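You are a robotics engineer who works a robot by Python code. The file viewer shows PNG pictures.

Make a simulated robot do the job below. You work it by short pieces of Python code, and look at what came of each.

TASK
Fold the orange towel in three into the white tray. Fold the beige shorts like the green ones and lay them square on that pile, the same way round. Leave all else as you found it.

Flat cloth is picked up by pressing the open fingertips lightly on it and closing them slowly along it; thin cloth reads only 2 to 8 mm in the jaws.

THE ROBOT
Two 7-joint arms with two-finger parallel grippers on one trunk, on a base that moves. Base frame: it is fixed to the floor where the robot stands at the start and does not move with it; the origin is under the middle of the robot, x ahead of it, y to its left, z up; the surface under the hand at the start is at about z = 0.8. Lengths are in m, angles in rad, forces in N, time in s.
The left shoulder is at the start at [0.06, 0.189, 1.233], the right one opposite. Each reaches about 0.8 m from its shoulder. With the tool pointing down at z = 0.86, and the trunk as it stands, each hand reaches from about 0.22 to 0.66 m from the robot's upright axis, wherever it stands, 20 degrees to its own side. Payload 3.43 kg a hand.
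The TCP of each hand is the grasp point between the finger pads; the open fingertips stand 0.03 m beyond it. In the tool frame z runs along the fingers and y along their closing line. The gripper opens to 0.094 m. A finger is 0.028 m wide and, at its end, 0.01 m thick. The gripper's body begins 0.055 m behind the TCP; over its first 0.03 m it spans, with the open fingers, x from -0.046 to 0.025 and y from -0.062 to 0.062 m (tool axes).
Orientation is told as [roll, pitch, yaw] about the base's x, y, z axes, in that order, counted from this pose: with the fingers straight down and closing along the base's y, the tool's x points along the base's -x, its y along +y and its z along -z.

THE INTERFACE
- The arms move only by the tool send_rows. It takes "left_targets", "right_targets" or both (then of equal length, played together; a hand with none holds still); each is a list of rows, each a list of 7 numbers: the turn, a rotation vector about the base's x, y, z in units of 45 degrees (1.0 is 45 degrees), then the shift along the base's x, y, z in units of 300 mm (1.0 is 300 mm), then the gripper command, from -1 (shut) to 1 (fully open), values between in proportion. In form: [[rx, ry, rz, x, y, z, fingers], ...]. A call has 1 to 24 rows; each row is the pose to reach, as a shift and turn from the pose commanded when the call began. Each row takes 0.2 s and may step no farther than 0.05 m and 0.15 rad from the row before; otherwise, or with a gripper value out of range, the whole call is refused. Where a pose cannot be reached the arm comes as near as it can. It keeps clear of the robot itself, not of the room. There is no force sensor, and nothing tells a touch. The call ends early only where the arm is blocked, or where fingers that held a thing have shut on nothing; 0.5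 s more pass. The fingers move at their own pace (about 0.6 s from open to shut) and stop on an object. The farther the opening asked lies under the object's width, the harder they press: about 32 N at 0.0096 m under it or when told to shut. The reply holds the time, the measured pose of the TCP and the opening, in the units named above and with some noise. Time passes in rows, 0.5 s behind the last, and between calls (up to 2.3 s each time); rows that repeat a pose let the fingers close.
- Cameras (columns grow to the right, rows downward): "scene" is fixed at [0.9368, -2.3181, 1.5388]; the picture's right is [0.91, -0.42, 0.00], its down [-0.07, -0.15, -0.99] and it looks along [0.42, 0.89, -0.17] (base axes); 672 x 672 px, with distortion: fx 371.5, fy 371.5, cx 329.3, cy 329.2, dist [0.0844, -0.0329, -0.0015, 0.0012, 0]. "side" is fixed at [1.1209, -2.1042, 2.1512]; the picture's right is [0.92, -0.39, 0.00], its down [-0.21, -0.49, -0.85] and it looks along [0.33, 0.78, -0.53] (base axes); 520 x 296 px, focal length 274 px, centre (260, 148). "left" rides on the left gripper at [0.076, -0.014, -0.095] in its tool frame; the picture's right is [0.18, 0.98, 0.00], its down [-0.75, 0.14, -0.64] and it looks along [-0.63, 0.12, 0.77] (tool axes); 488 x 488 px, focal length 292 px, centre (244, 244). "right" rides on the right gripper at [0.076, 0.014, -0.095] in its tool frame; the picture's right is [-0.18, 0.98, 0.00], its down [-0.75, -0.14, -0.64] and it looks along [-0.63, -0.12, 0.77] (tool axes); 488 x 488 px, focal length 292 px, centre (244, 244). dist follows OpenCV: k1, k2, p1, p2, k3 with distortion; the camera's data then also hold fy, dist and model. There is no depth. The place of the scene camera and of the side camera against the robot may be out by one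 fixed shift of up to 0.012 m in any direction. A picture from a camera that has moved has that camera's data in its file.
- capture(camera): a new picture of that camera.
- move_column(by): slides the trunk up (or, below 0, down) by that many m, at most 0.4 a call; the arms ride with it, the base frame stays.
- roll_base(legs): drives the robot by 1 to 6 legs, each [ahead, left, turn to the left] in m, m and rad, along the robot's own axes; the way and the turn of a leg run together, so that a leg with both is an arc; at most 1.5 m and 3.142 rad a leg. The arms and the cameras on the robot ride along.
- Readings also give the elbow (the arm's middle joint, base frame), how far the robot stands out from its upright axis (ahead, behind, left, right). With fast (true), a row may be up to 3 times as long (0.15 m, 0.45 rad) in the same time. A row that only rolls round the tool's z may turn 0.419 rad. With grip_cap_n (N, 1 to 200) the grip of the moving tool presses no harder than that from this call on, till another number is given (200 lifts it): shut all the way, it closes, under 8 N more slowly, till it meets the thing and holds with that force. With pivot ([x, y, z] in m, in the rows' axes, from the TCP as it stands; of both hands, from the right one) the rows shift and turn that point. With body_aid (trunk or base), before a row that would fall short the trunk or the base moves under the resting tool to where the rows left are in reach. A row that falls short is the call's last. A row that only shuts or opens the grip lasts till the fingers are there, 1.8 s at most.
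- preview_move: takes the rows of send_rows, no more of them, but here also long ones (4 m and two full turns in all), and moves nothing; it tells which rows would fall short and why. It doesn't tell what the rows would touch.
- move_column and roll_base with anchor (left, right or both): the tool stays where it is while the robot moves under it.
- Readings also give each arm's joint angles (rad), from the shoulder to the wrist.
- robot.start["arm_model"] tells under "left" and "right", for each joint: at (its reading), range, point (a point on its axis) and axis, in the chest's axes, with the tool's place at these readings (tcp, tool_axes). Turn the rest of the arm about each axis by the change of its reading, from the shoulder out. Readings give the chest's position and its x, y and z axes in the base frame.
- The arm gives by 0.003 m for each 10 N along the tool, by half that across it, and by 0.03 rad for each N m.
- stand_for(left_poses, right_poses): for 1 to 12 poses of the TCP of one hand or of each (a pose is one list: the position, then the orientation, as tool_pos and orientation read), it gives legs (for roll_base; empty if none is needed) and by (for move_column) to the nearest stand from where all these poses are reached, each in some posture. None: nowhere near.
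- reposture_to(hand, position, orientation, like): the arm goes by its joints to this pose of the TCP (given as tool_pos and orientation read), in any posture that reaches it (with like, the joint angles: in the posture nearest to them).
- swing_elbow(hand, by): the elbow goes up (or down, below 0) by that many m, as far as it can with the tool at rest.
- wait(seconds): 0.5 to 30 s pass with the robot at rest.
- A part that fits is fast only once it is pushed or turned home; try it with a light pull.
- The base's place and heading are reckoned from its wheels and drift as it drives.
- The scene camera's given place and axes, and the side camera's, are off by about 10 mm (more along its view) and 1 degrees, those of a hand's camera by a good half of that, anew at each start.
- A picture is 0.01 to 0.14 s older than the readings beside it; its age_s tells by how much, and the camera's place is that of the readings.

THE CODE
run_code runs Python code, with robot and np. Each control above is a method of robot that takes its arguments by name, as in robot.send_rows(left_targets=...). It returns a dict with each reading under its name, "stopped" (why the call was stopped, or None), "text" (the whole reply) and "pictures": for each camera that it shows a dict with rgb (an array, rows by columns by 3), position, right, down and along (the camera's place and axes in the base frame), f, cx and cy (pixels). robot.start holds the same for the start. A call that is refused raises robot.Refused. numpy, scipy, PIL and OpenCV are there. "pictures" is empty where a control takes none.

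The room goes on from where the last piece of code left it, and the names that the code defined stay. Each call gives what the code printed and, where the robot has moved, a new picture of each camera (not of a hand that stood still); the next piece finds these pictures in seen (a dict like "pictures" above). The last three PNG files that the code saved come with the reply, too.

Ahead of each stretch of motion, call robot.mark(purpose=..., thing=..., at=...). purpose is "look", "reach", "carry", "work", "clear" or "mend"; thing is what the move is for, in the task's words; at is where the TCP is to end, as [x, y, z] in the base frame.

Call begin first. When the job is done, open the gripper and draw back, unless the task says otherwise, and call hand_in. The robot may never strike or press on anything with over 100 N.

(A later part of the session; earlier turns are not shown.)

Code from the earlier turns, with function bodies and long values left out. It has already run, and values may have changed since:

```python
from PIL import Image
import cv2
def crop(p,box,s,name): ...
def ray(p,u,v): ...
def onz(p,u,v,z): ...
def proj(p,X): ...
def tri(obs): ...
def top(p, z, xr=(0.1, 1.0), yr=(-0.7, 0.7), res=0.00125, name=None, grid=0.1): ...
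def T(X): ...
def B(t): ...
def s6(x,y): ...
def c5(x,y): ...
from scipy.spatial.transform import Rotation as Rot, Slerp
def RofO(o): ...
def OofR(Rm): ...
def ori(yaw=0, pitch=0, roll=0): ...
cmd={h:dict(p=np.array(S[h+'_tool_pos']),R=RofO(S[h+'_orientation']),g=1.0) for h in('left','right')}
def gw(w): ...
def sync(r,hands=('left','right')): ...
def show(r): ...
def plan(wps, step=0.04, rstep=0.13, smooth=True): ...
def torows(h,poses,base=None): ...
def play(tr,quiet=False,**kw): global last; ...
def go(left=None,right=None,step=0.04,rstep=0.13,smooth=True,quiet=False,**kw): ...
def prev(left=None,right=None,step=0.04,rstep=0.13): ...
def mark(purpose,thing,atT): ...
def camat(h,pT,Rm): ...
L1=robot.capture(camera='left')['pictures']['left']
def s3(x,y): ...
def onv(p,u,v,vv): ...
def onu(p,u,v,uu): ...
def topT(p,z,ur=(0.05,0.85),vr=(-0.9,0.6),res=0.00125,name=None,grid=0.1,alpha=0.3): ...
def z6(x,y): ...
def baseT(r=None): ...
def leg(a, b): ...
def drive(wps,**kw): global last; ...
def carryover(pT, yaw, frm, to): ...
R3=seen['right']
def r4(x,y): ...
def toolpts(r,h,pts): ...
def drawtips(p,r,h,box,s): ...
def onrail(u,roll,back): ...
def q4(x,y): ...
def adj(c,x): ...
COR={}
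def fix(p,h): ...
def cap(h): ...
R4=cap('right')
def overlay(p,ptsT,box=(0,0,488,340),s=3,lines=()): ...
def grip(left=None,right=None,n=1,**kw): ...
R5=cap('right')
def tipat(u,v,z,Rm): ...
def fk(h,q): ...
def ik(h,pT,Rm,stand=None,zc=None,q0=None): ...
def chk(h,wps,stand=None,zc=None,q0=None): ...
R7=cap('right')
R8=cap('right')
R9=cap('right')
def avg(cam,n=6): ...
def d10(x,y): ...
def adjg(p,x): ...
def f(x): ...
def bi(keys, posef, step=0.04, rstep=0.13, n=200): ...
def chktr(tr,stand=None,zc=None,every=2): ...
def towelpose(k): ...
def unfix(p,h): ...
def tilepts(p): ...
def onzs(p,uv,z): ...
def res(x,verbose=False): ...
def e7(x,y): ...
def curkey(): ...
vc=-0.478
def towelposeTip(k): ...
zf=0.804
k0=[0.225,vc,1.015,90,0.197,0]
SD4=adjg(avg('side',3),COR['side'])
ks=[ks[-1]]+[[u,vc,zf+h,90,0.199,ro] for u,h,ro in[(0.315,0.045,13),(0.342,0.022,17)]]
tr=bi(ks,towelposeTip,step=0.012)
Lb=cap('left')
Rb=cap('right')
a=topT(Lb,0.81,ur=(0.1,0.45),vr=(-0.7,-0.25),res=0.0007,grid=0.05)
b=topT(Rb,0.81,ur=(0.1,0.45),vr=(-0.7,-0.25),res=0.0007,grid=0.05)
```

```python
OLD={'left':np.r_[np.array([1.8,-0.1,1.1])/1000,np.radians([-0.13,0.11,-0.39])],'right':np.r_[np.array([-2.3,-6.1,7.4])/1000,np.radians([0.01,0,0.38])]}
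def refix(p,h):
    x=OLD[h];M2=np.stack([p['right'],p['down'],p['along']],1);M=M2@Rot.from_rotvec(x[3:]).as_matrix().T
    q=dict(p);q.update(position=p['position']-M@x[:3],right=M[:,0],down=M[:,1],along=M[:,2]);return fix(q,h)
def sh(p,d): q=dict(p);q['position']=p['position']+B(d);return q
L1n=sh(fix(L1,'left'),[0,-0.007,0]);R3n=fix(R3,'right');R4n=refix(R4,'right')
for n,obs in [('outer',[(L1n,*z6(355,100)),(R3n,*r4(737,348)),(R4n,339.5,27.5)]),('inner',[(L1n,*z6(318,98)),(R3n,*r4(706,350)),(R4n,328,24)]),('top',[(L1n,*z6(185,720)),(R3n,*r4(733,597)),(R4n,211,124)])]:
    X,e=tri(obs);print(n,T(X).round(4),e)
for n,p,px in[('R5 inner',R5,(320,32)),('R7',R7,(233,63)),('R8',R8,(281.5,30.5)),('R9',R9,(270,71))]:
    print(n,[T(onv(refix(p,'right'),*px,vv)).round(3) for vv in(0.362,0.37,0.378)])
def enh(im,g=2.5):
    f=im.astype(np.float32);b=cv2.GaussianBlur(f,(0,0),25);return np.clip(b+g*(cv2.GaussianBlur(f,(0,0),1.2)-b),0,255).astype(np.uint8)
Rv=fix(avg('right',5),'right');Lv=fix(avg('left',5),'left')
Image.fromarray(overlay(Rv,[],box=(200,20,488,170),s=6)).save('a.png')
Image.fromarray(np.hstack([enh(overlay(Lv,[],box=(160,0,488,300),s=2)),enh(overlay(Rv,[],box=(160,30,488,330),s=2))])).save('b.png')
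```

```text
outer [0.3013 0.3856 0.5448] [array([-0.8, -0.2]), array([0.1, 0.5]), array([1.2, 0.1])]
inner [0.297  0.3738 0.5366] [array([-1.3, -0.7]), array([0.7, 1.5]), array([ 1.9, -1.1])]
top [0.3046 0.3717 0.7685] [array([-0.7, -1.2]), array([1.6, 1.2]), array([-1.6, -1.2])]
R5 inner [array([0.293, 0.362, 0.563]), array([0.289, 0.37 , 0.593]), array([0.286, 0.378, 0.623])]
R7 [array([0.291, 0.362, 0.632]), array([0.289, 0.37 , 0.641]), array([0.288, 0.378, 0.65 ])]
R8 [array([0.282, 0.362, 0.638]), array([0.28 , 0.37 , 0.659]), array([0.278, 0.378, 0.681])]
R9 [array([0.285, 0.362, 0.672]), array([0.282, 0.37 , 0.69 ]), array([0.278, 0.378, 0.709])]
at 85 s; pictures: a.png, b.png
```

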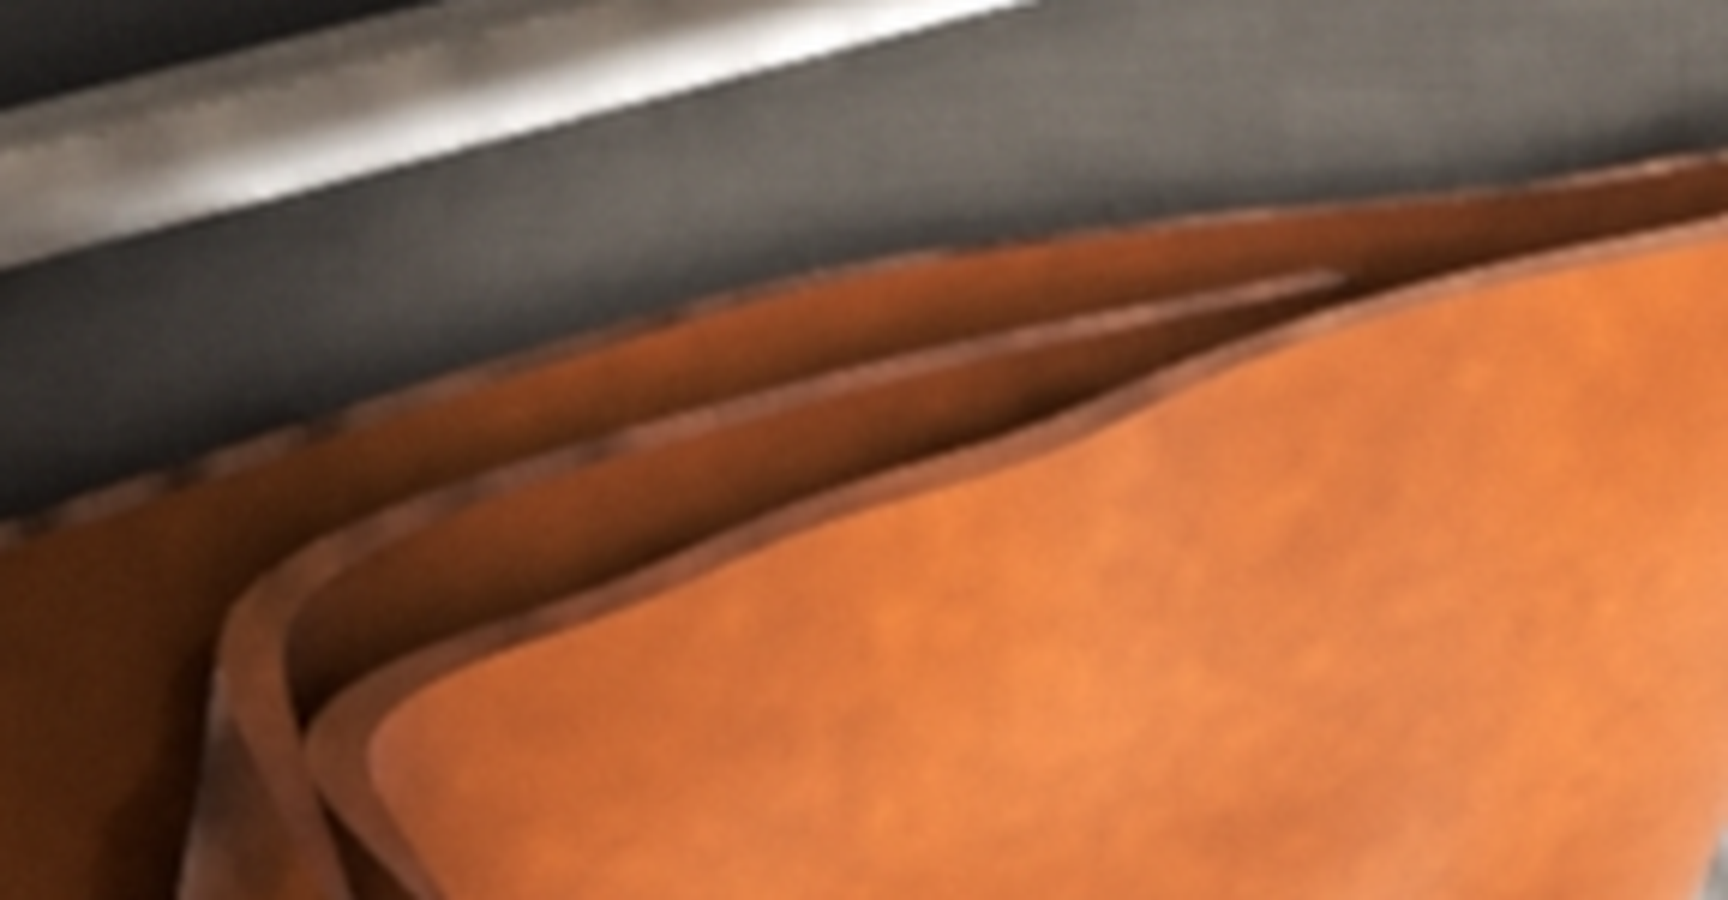

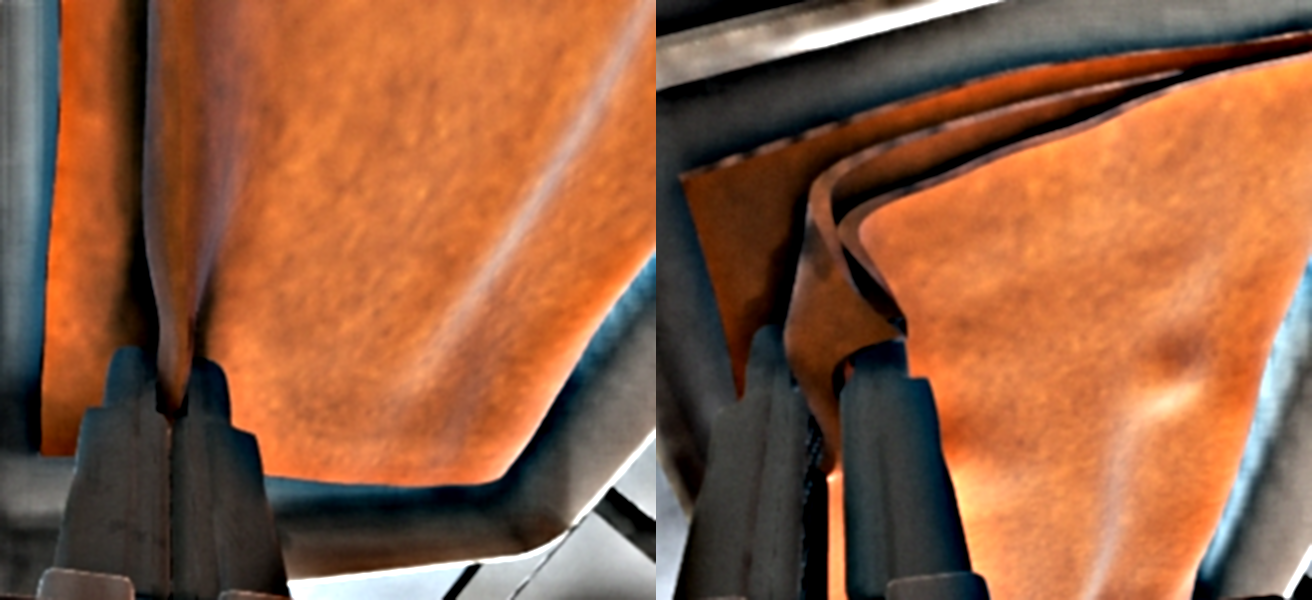

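```python
print('A corner',T(onz(Rv,423,65,0.81)).round(3))
k0=ks[-1]
ks=[k0]+[[u,vc,zf+h,90,0.198,ro] for u,h,ro in[(0.29,0.11,8),(0.235,0.25,0),(0.192,0.35,0),(0.184,0.37,0)]]
tr1=bi(ks,towelposeTip,step=0.028)
ks=[ks[-1]]+[[u,vc,zf+h,90,0.198,ro] for u,h,ro in[(0.187,0.35,0),(0.207,0.332,0),(0.27,0.27,0),(0.352,0.185,0),(0.366,0.15,0),(0.41,0.108,-5),(0.46,0.06,-10)]]
tr2=bi(ks,towelposeTip,step=0.018)
chktr(tr1,every=4);chktr(tr2,every=4)
mark('mend','orange towel',(0.455,-0.38,0.89))
r=play(tr1,quiet=True);r=play(tr2)
Lb=cap('left');Rb=cap('right');SD4=adjg(avg('side',3),COR['side'])
a=topT(Lb,0.807,ur=(0.1,0.55),vr=(-0.7,-0.25),res=0.0007,grid=0.05);b=topT(Rb,0.807,ur=(0.1,0.55),vr=(-0.7,-0.25),res=0.0007,grid=0.05)
Image.fromarray(np.hstack([a,b])).save('a.png')
crop(SD4,(20,160,130,250),9,'b.png')
```

```text
A corner [ 0.245 -0.616  0.81 ]
left 16 rows; end q [-0.41 -0.18  0.57  2.09  0.    0.67  1.99] short: []
right 16 rows; end q [-0.31 -0.16  0.51  2.15 -0.    0.64 -1.27] short: []
left 26 rows; end q [-0.21  1.32  0.32  0.95 -0.1   0.39  1.88] short: []
right 26 rows; end q [-0.17  1.33  0.28  0.99 -0.08  0.37 -1.35] short: []
t 96.7 stopped None
left T [ 0.4553 -0.3789  0.8929] cmd [ 0.4548 -0.379   0.8935] o [-9.8 -0.1 89.9] w 0.0049 q [-0.208, 1.279, 0.401, 0.897, -0.101, 0.396, 1.88]
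right T [ 0.455  -0.5765  0.8941] cmd [ 0.4548 -0.577   0.8935] o [-10.1   0.   90. ] w 0.011 q [-0.171, 1.279, 0.377, 0.941, -0.08, 0.37, -1.339]
at 97 s; pictures: scene, right, left, side, a.png, b.png
```

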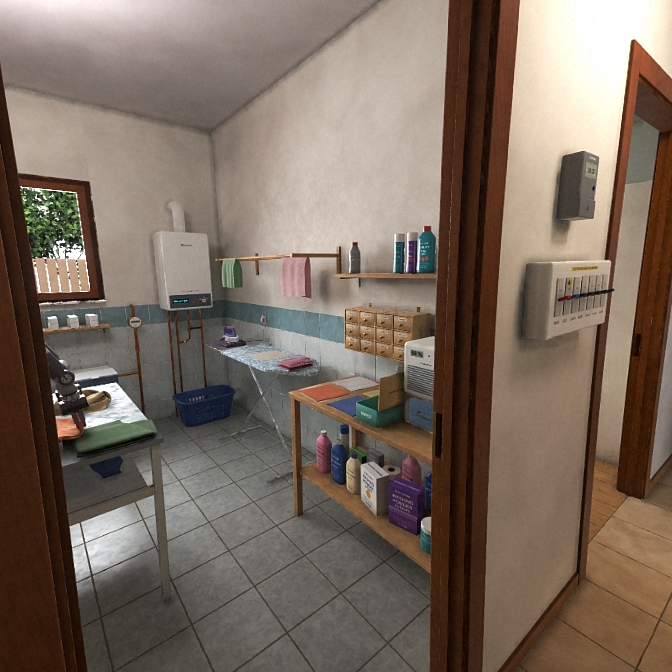

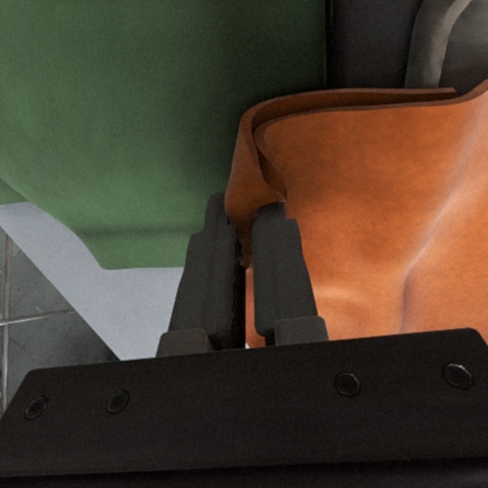

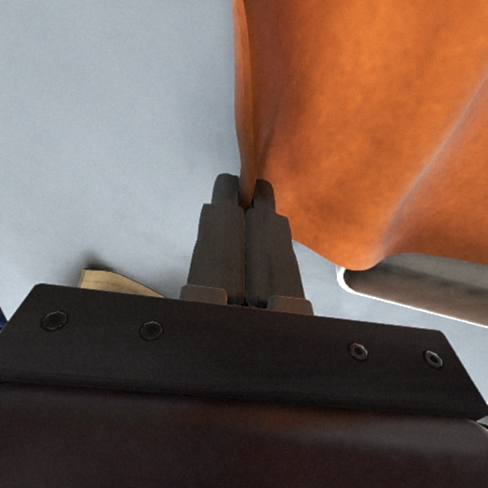

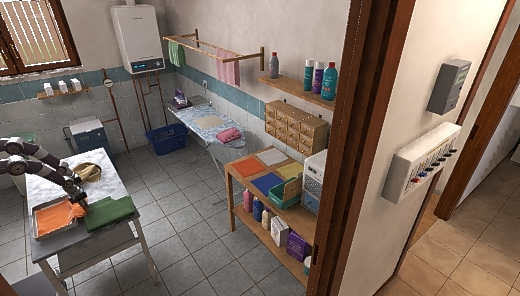

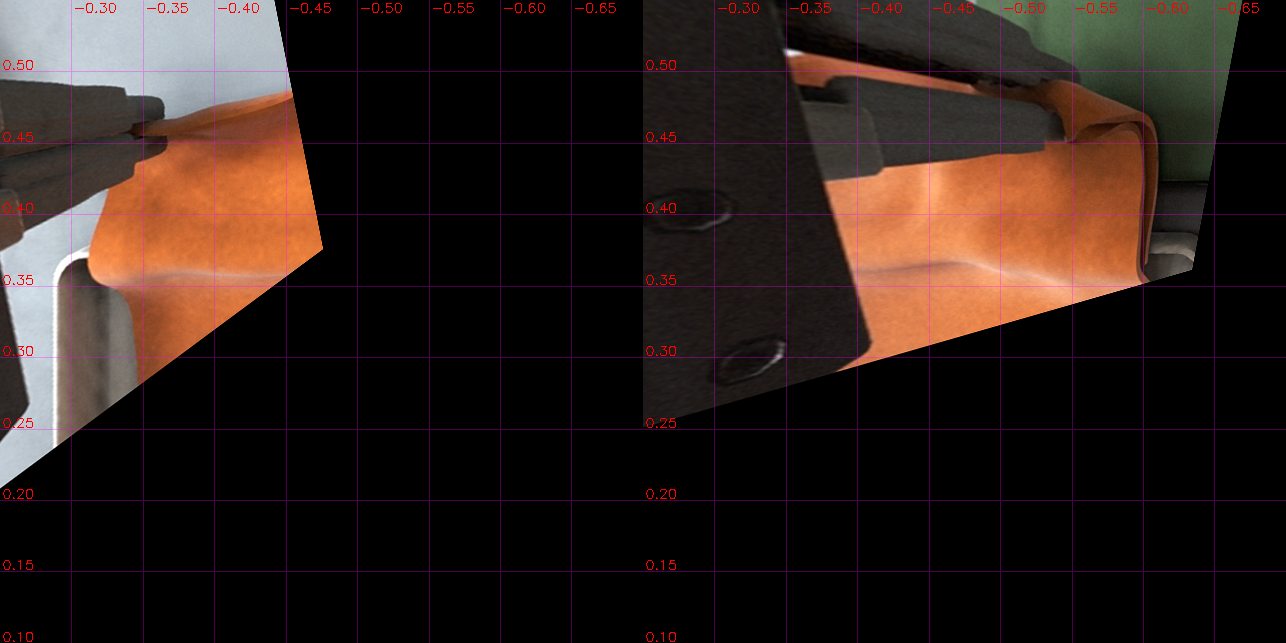

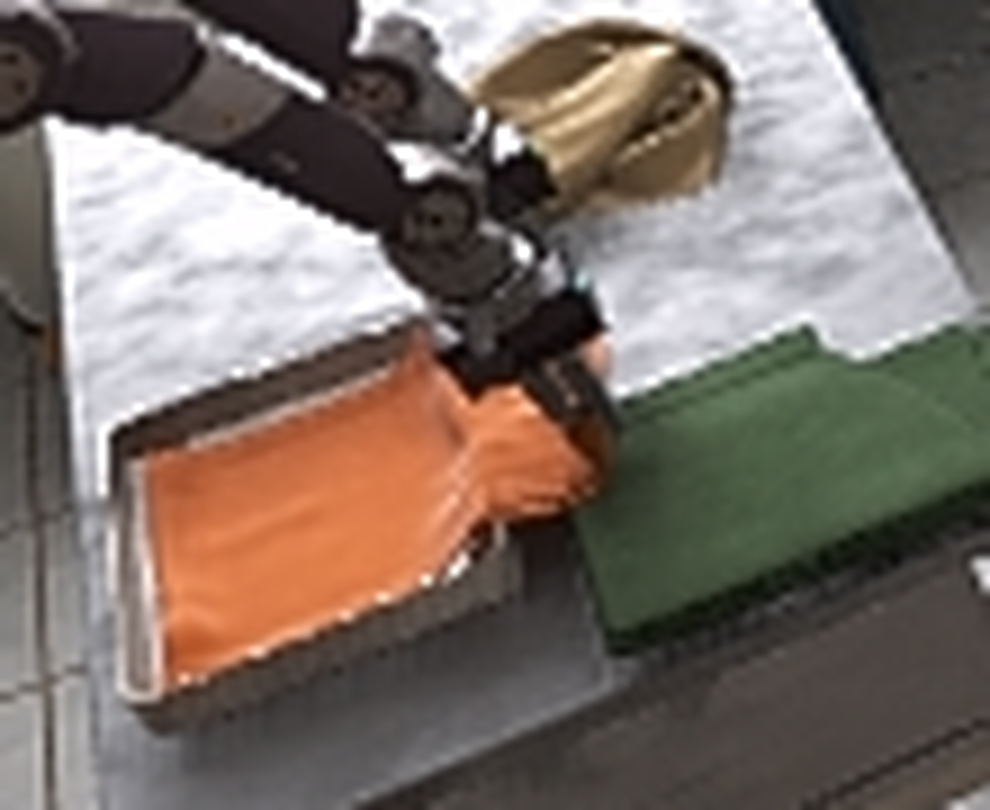

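```python
mark('mend','orange towel',(0.335,-0.375,0.836))
r=grip(gw(0.04),gw(0.04),quiet=True)
o90=ori(90)
r=go([((0.445,-0.378,0.93),ori(90,0,-6)),((0.38,-0.377,0.945),o90),((0.335,-0.377,0.925),o90)],[((0.445,-0.578,0.93),ori(90,0,-6)),((0.38,-0.58,0.945),o90),((0.335,-0.58,0.925),o90)],step=0.025)
Lb=cap('left');Rb=cap('right');SD4=adjg(avg('side',3),COR['side'])
a=topT(Lb,0.807,ur=(0.1,0.55),vr=(-0.7,-0.25),res=0.0007,grid=0.05);b=topT(Rb,0.807,ur=(0.1,0.55),vr=(-0.7,-0.25),res=0.0007,grid=0.05)
Image.fromarray(np.hstack([a,b])).save('a.png')
crop(SD4,(20,160,130,250),9,'b.png')
```

```text
t 99.3 stopped None
left T [ 0.3348 -0.3766  0.925 ] cmd [ 0.335 -0.377  0.925] o [-0.1  0.1 89.9] w 0.04 q [-0.248, 0.918, 0.618, 1.318, 0.005, 0.283, 1.824]
right T [ 0.3338 -0.5794  0.9252] cmd [ 0.335 -0.58   0.925] o [-0.1  0.1 90.1] w 0.04 q [-0.199, 0.929, 0.586, 1.356, -0.01, 0.267, -1.375]
at 99 s; pictures: scene, right, left, side, a.png, b.png
```

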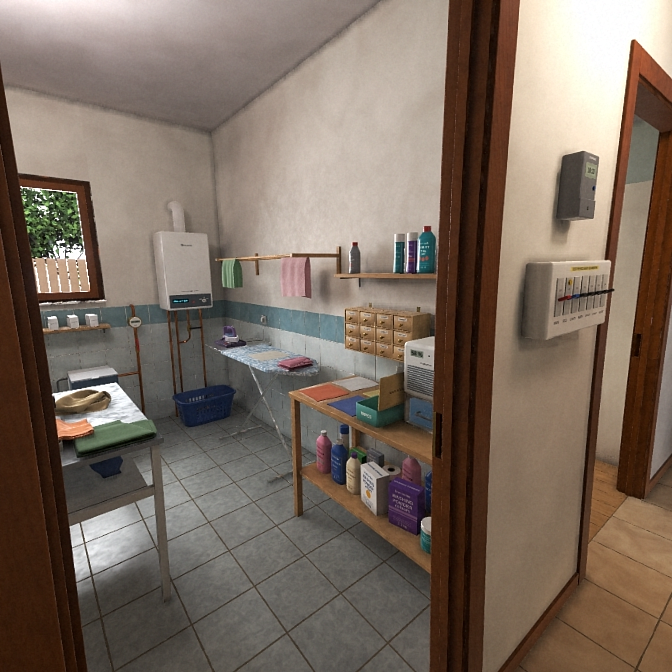

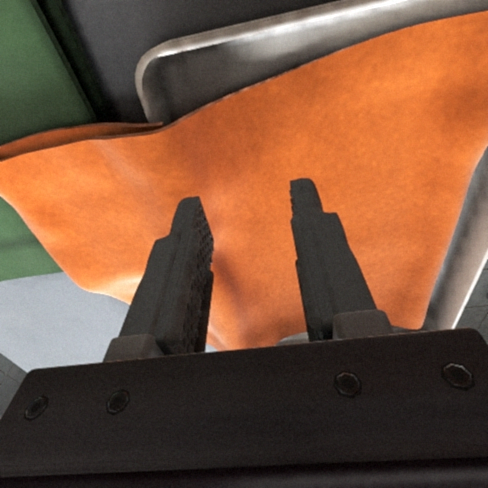

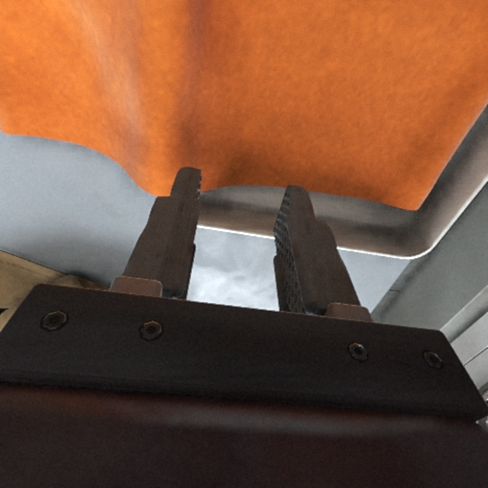

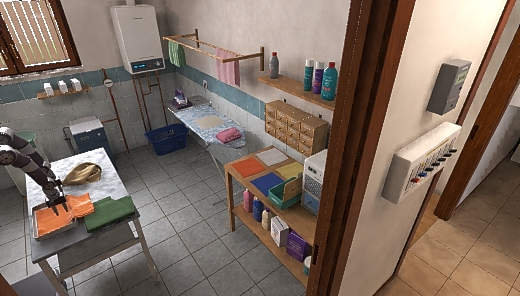

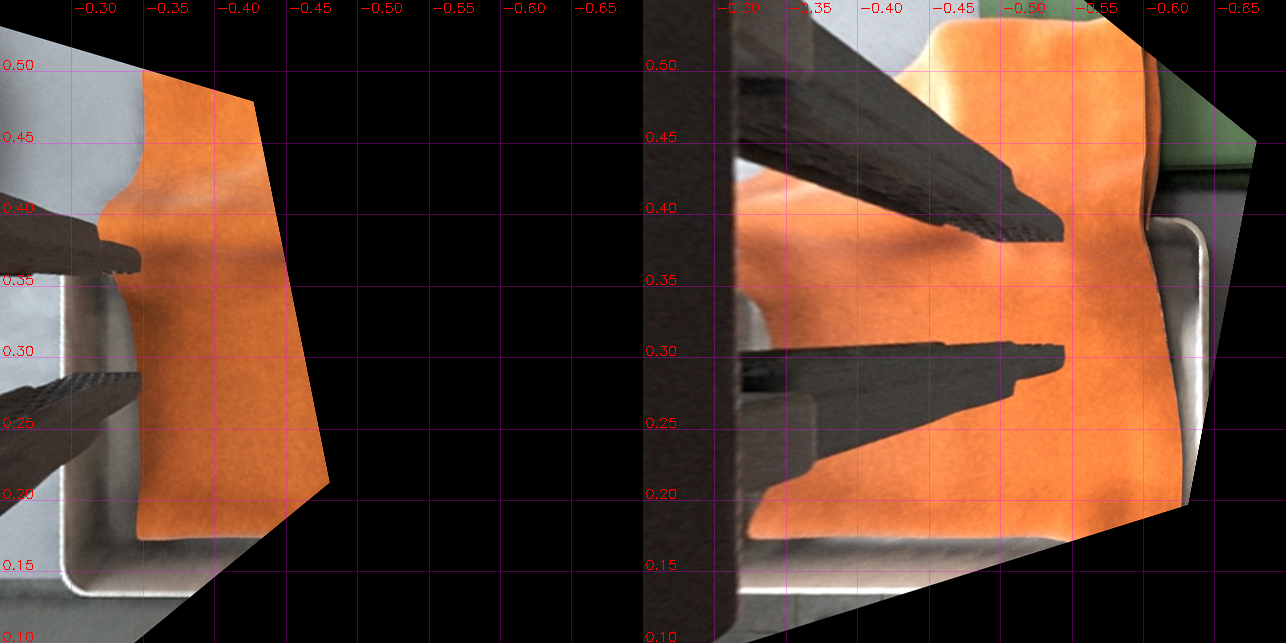

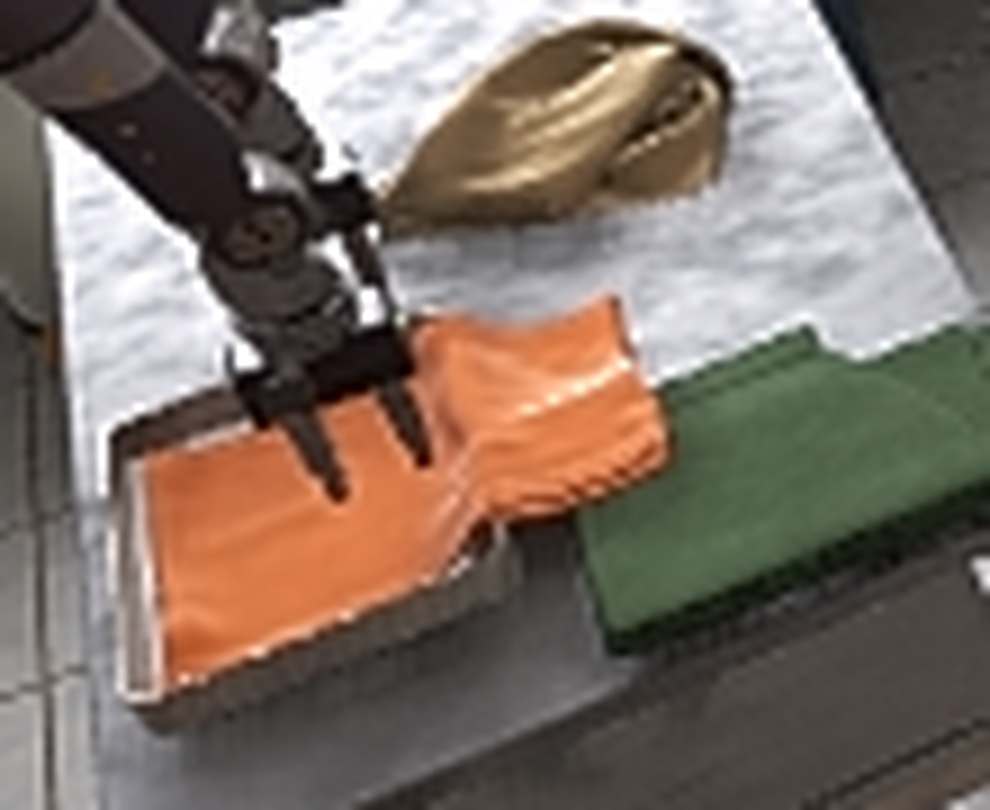

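```python
r=go([((0.336,-0.38,0.841),o90,gw(0.038))],[((0.336,-0.584,0.841),o90,gw(0.038))],step=0.02)
Lc=cap('left');Rc=cap('right')
a=topT(Lc,0.807,ur=(0.1,0.45),vr=(-0.7,-0.25),res=0.0007,grid=0.05);b=topT(Rc,0.807,ur=(0.1,0.45),vr=(-0.7,-0.25),res=0.0007,grid=0.05)
Image.fromarray(np.hstack([a,b])).save('a.png')
```

```text
t 100.9 stopped None
left T [ 0.3358 -0.3795  0.8407] cmd [ 0.336 -0.38   0.841] o [ 0.3  0.1 89.9] w 0.0371 q [-0.253, 1.218, 0.574, 1.089, 0.007, 0.262, 1.827]
right T [ 0.3349 -0.5839  0.8418] cmd [ 0.336 -0.584  0.841] o [ 0.2  0.1 90.1] w 0.0371 q [-0.187, 1.218, 0.552, 1.134, -0.007, 0.239, -1.391]
at 101 s; pictures: scene, right, left, side, a.png
```

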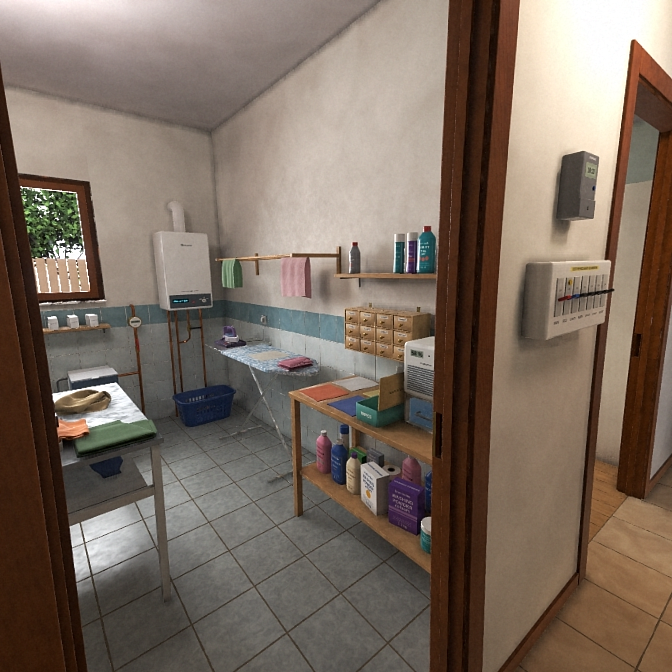

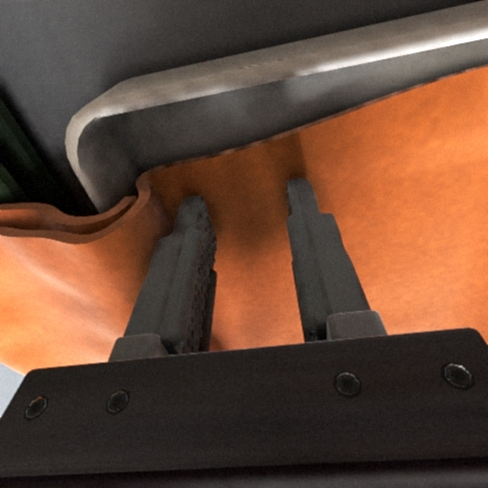

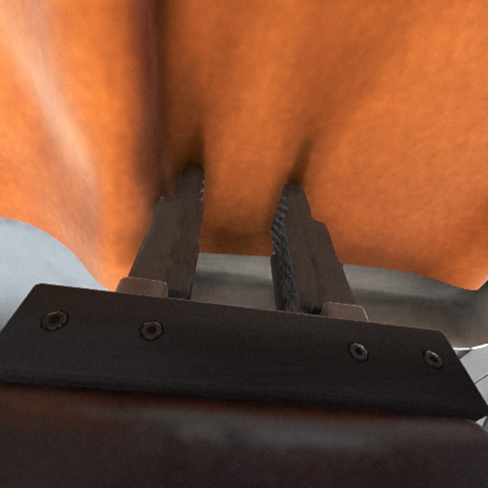

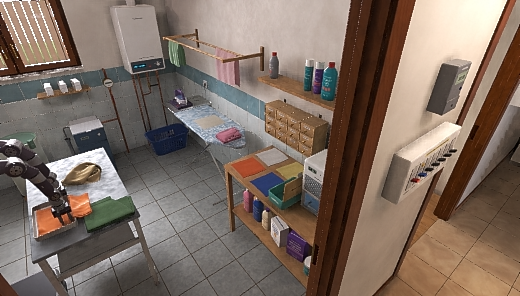

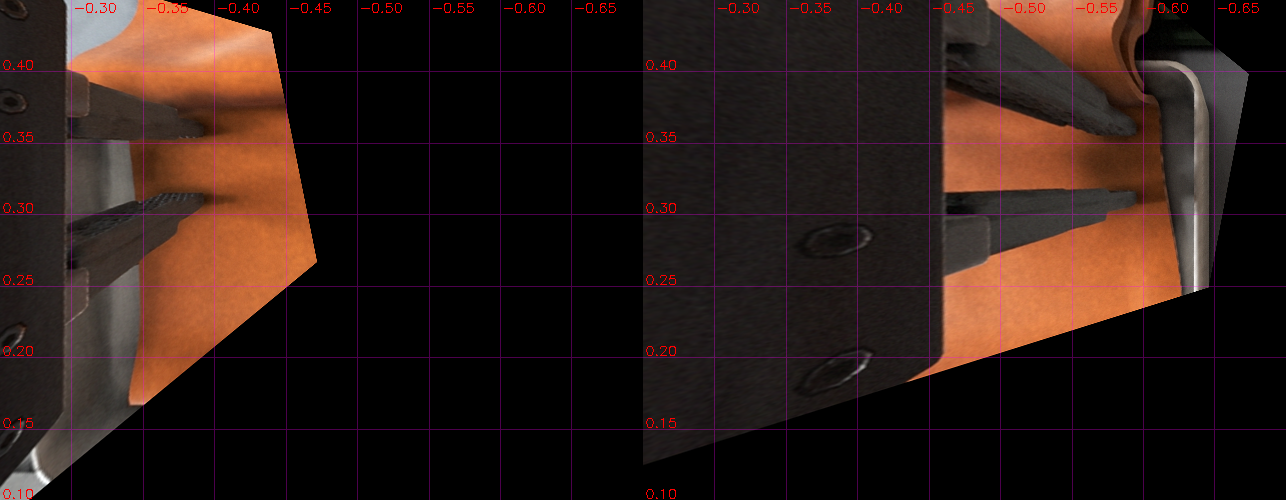

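```python
print(T(tri([(Lb,417,210),(Lc,478,290)])[0]).round(4))
r=go([((0.337,-0.38,0.8365),)],[((0.337,-0.584,0.8365),)],step=0.0025)
Lc=cap('left');Rc=cap('right')
Image.fromarray(np.hstack([overlay(Lc,[],box=(130,100,360,280),s=4),overlay(Rc,[],box=(130,100,360,280),s=4)])).save('a.png')
```

```text
[ 0.1823 -0.3514  0.8187]
t 102.1 stopped None
left T [ 0.3361 -0.3796  0.8389] cmd [ 0.337  -0.38    0.8365] o [ 0.1  0.  89.9] w 0.0371 q [-0.253, 1.234, 0.567, 1.075, 0.005, 0.267, 1.829]
right T [ 0.3358 -0.5836  0.8403] cmd [ 0.337  -0.584   0.8365] o [ 0.1  0.2 90.1] w 0.0368 q [-0.187, 1.232, 0.545, 1.122, -0.01, 0.244, -1.386]
at 102 s; pictures: scene, side, a.png
```

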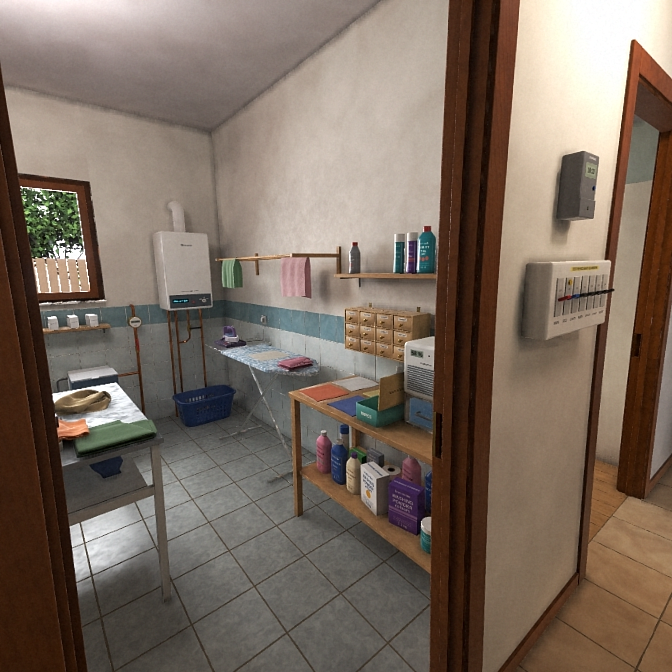

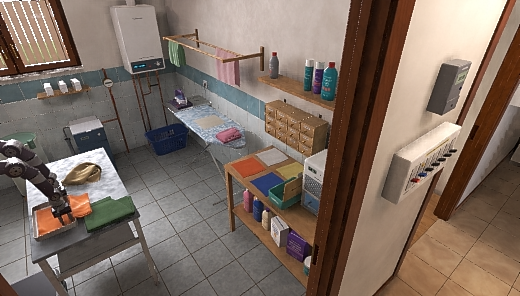

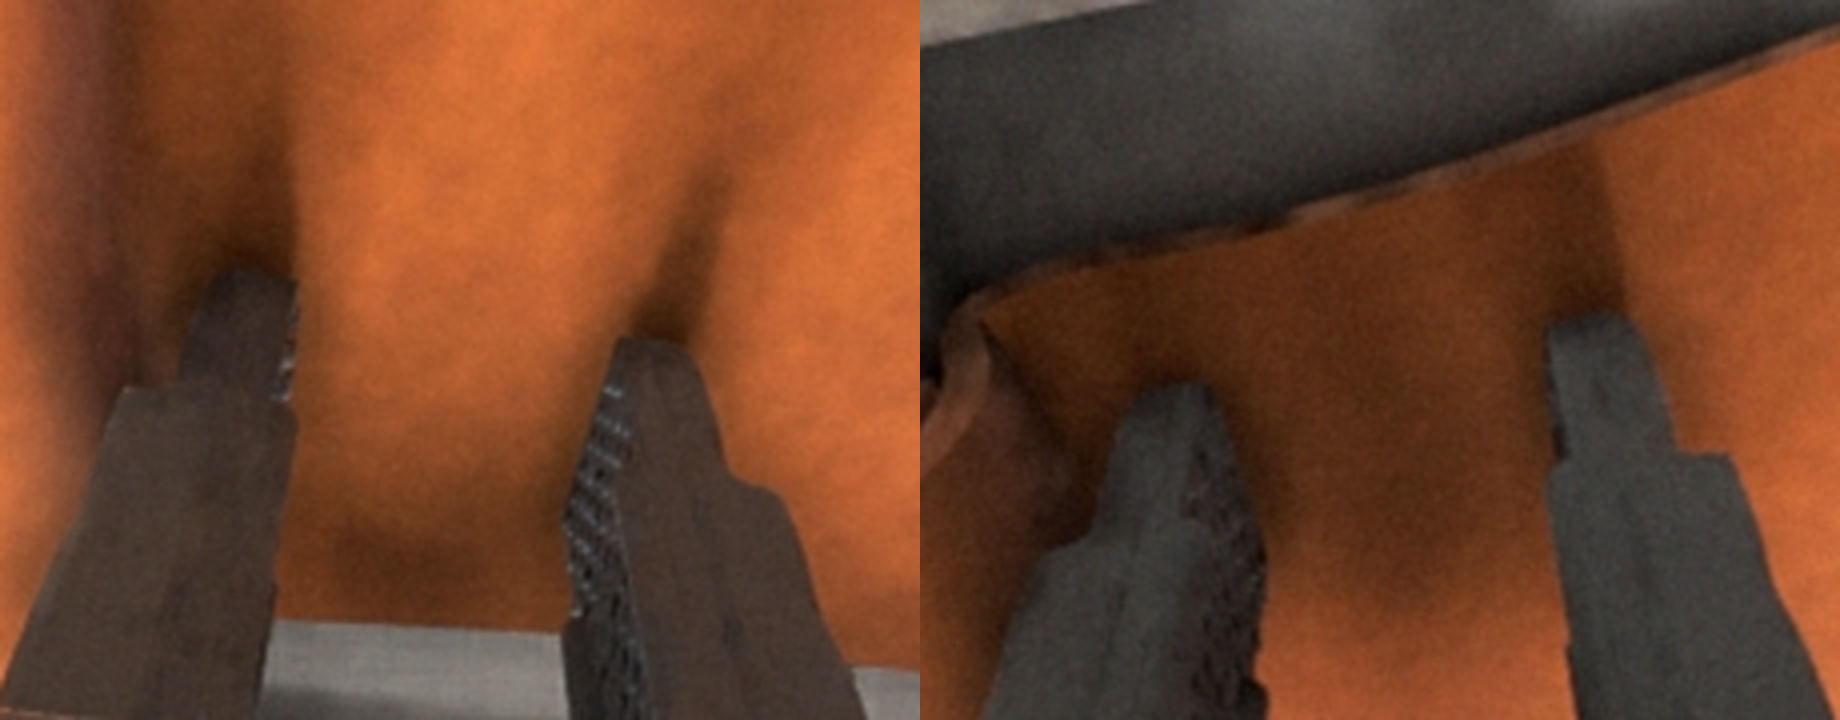

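```python
def closeslow(hands,n=6,dz=0.0,**kw):
    tr={h:[(cmd[h]['p']+[0,0,dz*(i+1)/n],cmd[h]['R'],g) for i,g in enumerate(np.linspace(cmd[h]['g'],-1,n+1)[1:])] for h in hands}
    for h in hands: tr[h].append(tr[h][-1])
    return play(tr,**kw)
r=closeslow(['left','right'],n=6,dz=0.001,grip_cap_n=200)
Lc=cap('left');Rc=cap('right')
Image.fromarray(np.hstack([overlay(Lc,[],box=(100,60,400,320),s=3),overlay(Rc,[],box=(100,60,400,320),s=3)])).save('a.png')
```

```text
t 114.3 stopped None
left T [ 0.3373 -0.38    0.8392] cmd [ 0.337  -0.38    0.8375] o [ 0.  -0.3 89.8] w 0.0043 q [-0.257, 1.229, 0.569, 1.077, -0.017, 0.267, 1.854]
right T [ 0.3368 -0.5835  0.8406] cmd [ 0.337  -0.584   0.8375] o [-0.1 -0.3 89.9] w 0.0043 q [-0.185, 1.227, 0.546, 1.127, 0.017, 0.236, -1.412]
at 114 s; pictures: scene, right, left, side, a.png
```

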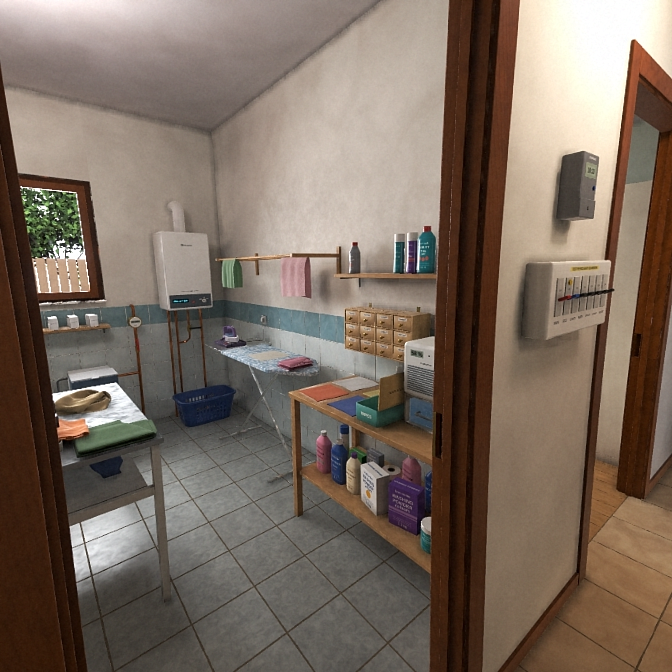

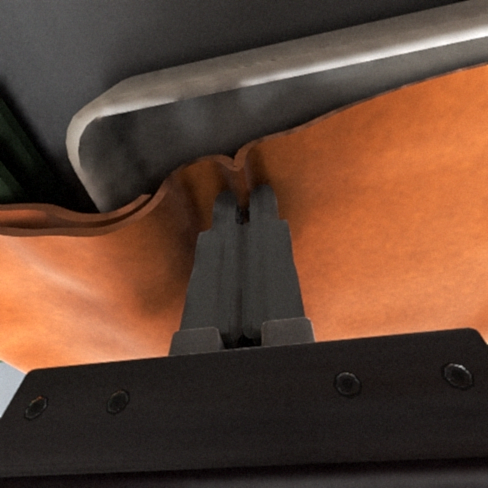

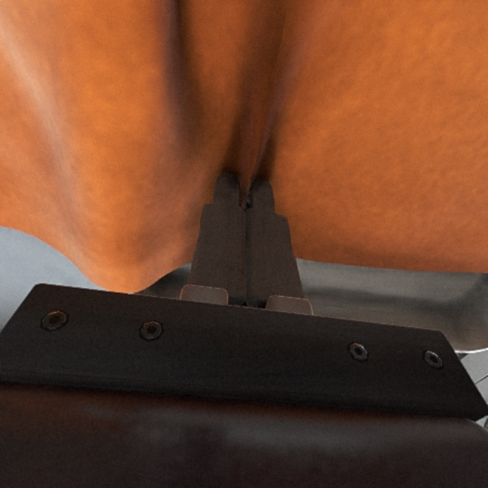

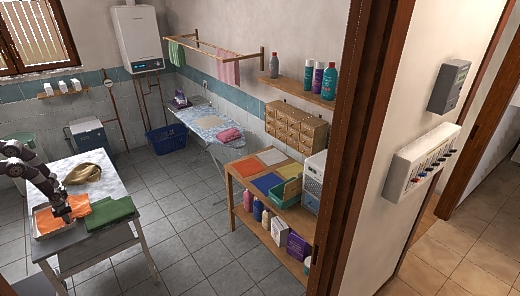

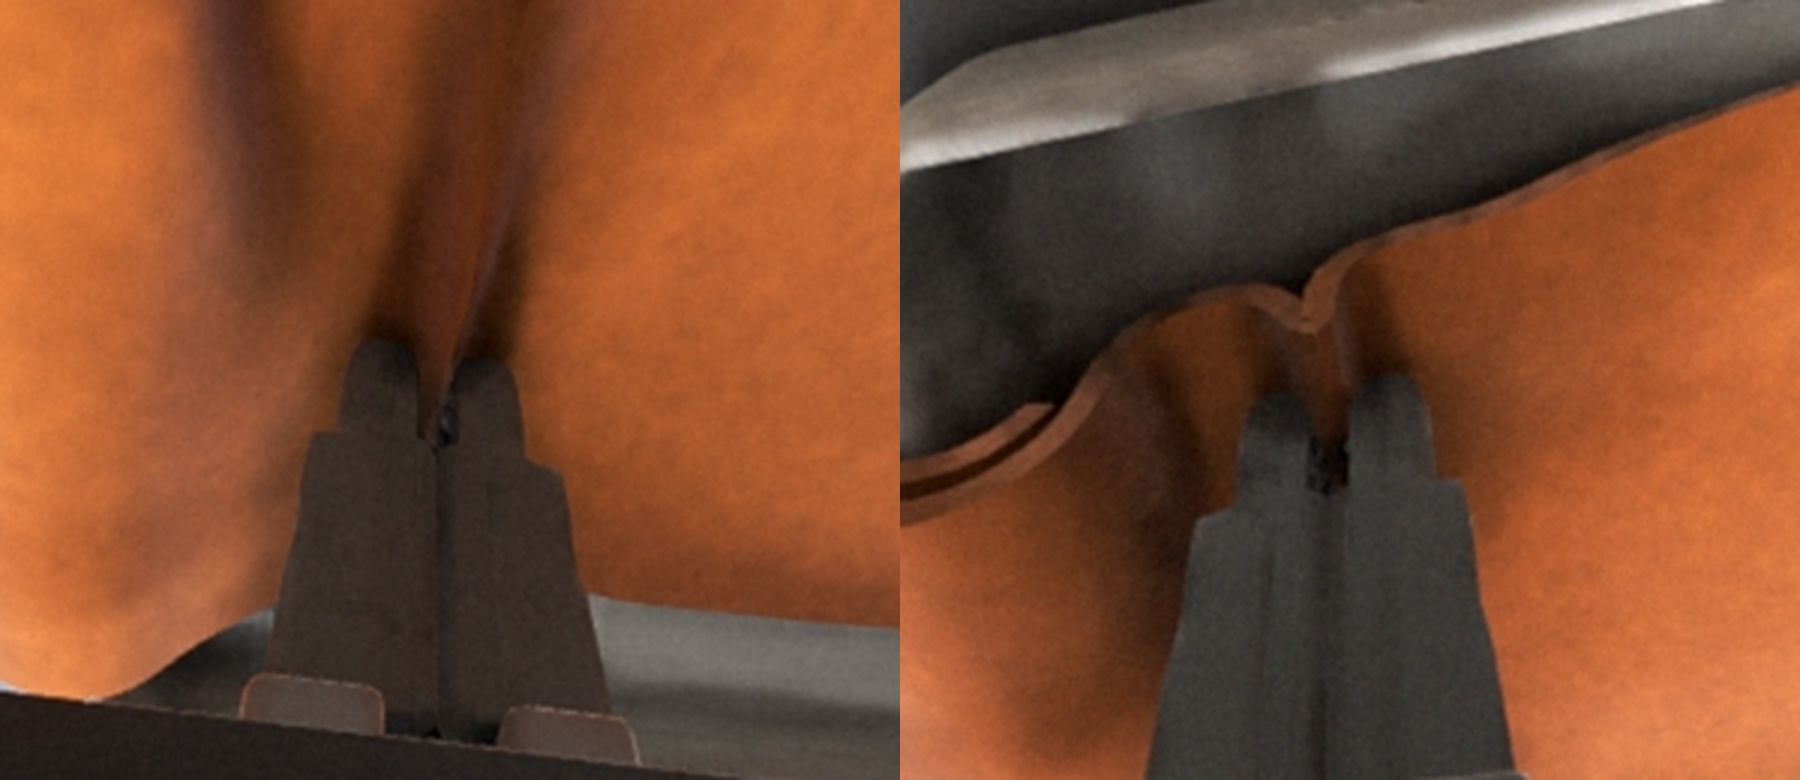

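```python
vc=-0.481;sep=0.203;zf=0.808
k0=[0.337,-0.482,0.8075,90,0.204,0]
ks=[k0]+[[u,vc,zf+h,90,sep,0] for u,h in[(0.335,0.06),(0.325,0.2),(0.27,0.33),(0.205,0.355)]]
tr1=bi(ks,towelposeTip,step=0.026);chktr(tr1,every=5)
mark('work','orange towel',(0.2,-0.38,0.855))
r=play(tr1)
Lb=cap('left');Rb=cap('right');SD4=adjg(avg('side',4),COR['side'])
lines=[[(0.205,vv+0.018,zf+0.355-hh) for vv in(-0.345,-0.617)] for hh in(0,0.14,0.3,0.33)]
Image.fromarray(overlay(SD4,[],box=(0,150,100,250),s=10,lines=lines)).save('b.png')
```

```text
left 18 rows; end q [-0.38 -0.04  0.5   2.08  0.    0.61  1.96] short: []
right 18 rows; end q [-0.27 -0.04  0.46  2.13 -0.    0.59 -1.31] short: []
t 118.5 stopped None
left T [ 0.2047 -0.3792  1.1925] cmd [ 0.205  -0.3795  1.193 ] o [ 0.2 -0.2 89.8] w 0.0043 q [-0.38, -0.075, 0.538, 2.059, -0.005, 0.623, 1.963]
right T [ 0.2046 -0.5821  1.1935] cmd [ 0.205  -0.5825  1.193 ] o [ 0.   0.1 89.8] w 0.0043 q [-0.279, -0.075, 0.503, 2.11, -0.002, 0.606, -1.299]
at 122 s; pictures: scene, right, left, side, b.png
```

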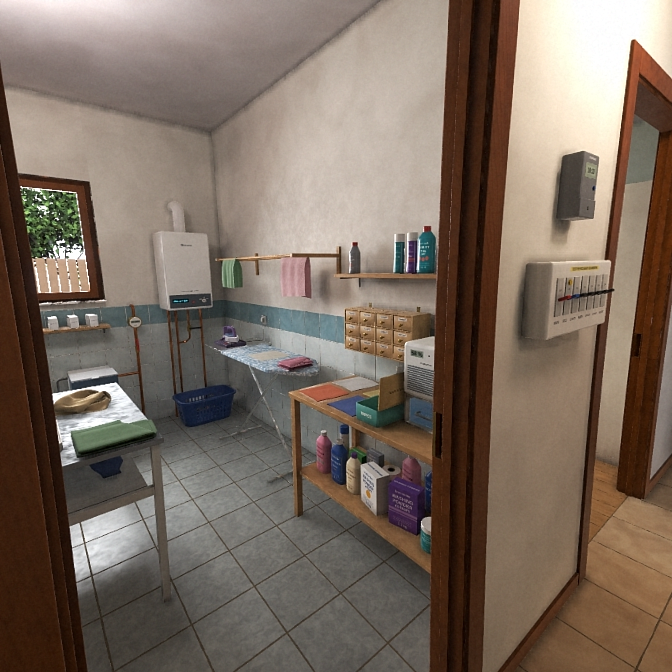

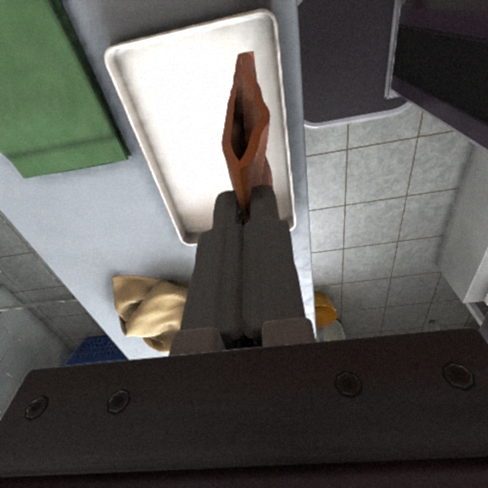

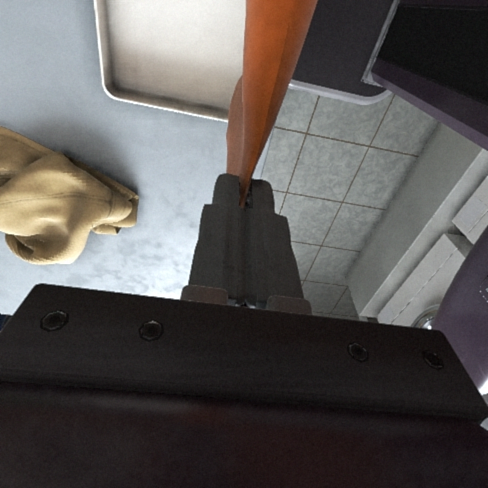

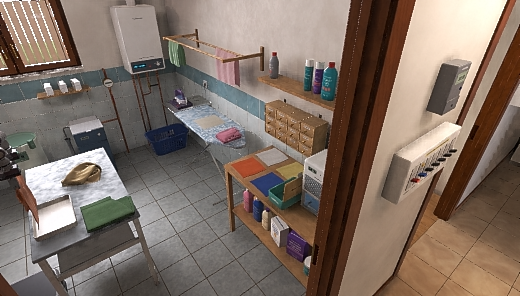

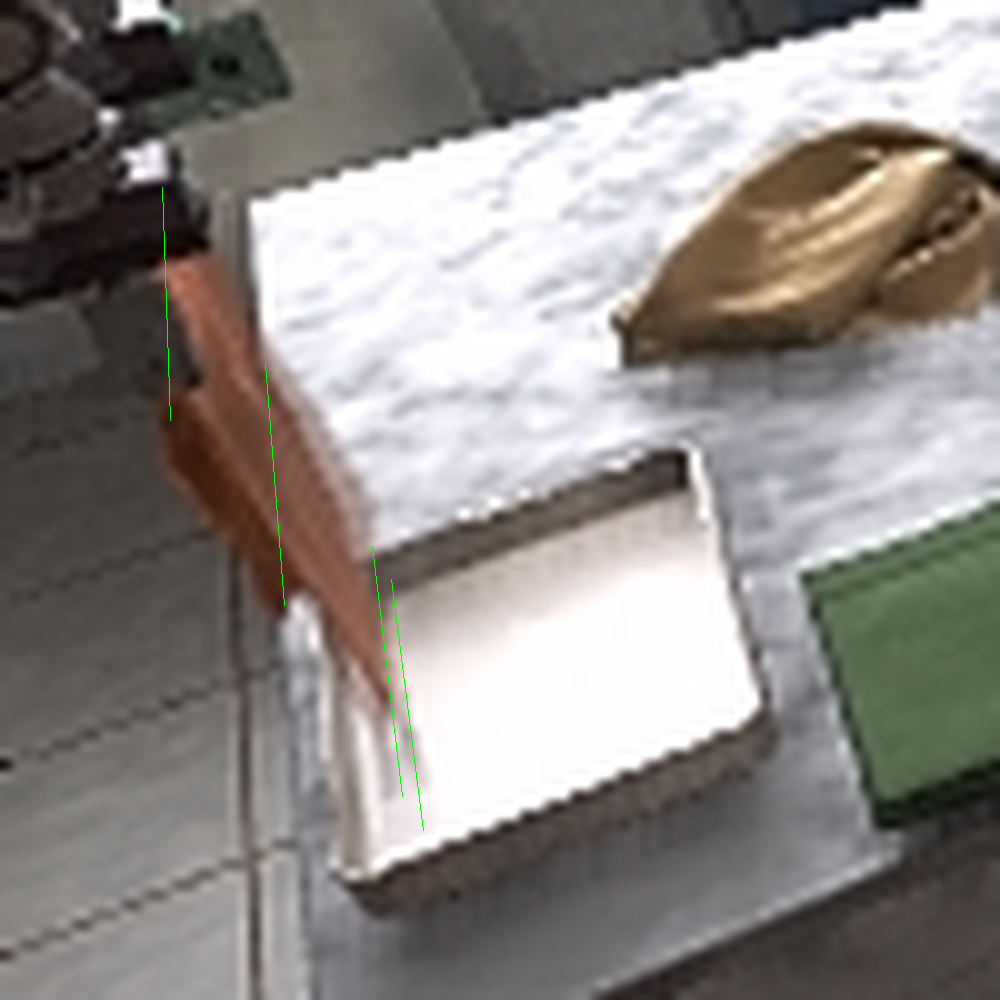

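```python
ks=[ks[-1]]+[[u,vc,zf+h,90,sep,0] for u,h in[(0.2,0.33),(0.203,0.312),(0.222,0.297),(0.26,0.26),(0.32,0.198)]]
tr=bi(ks,towelposeTip,step=0.015)
r=play(tr)
Lb=cap('left');Rb=cap('right')
a=topT(Lb,0.811,ur=(0.1,0.45),vr=(-0.7,-0.25),res=0.0007,grid=0.05);b=topT(Rb,0.811,ur=(0.1,0.45),vr=(-0.7,-0.25),res=0.0007,grid=0.05)
Image.fromarray(np.hstack([a,b])).save('a.png')
```

```text
t 127.2 stopped None
left T [ 0.3198 -0.3789  1.0357] cmd [ 0.32   -0.3795  1.036 ] o [ 0.1 -0.3 89.8] w 0.0043 q [-0.267, 0.557, 0.625, 1.553, -0.012, 0.408, 1.857]
right T [ 0.3192 -0.5825  1.0362] cmd [ 0.32   -0.5825  1.036 ] o [ 0.   0.1 89.8] w 0.0043 q [-0.199, 0.562, 0.597, 1.595, -0.003, 0.386, -1.377]
at 128 s; pictures: scene, right, left, side, a.png
```

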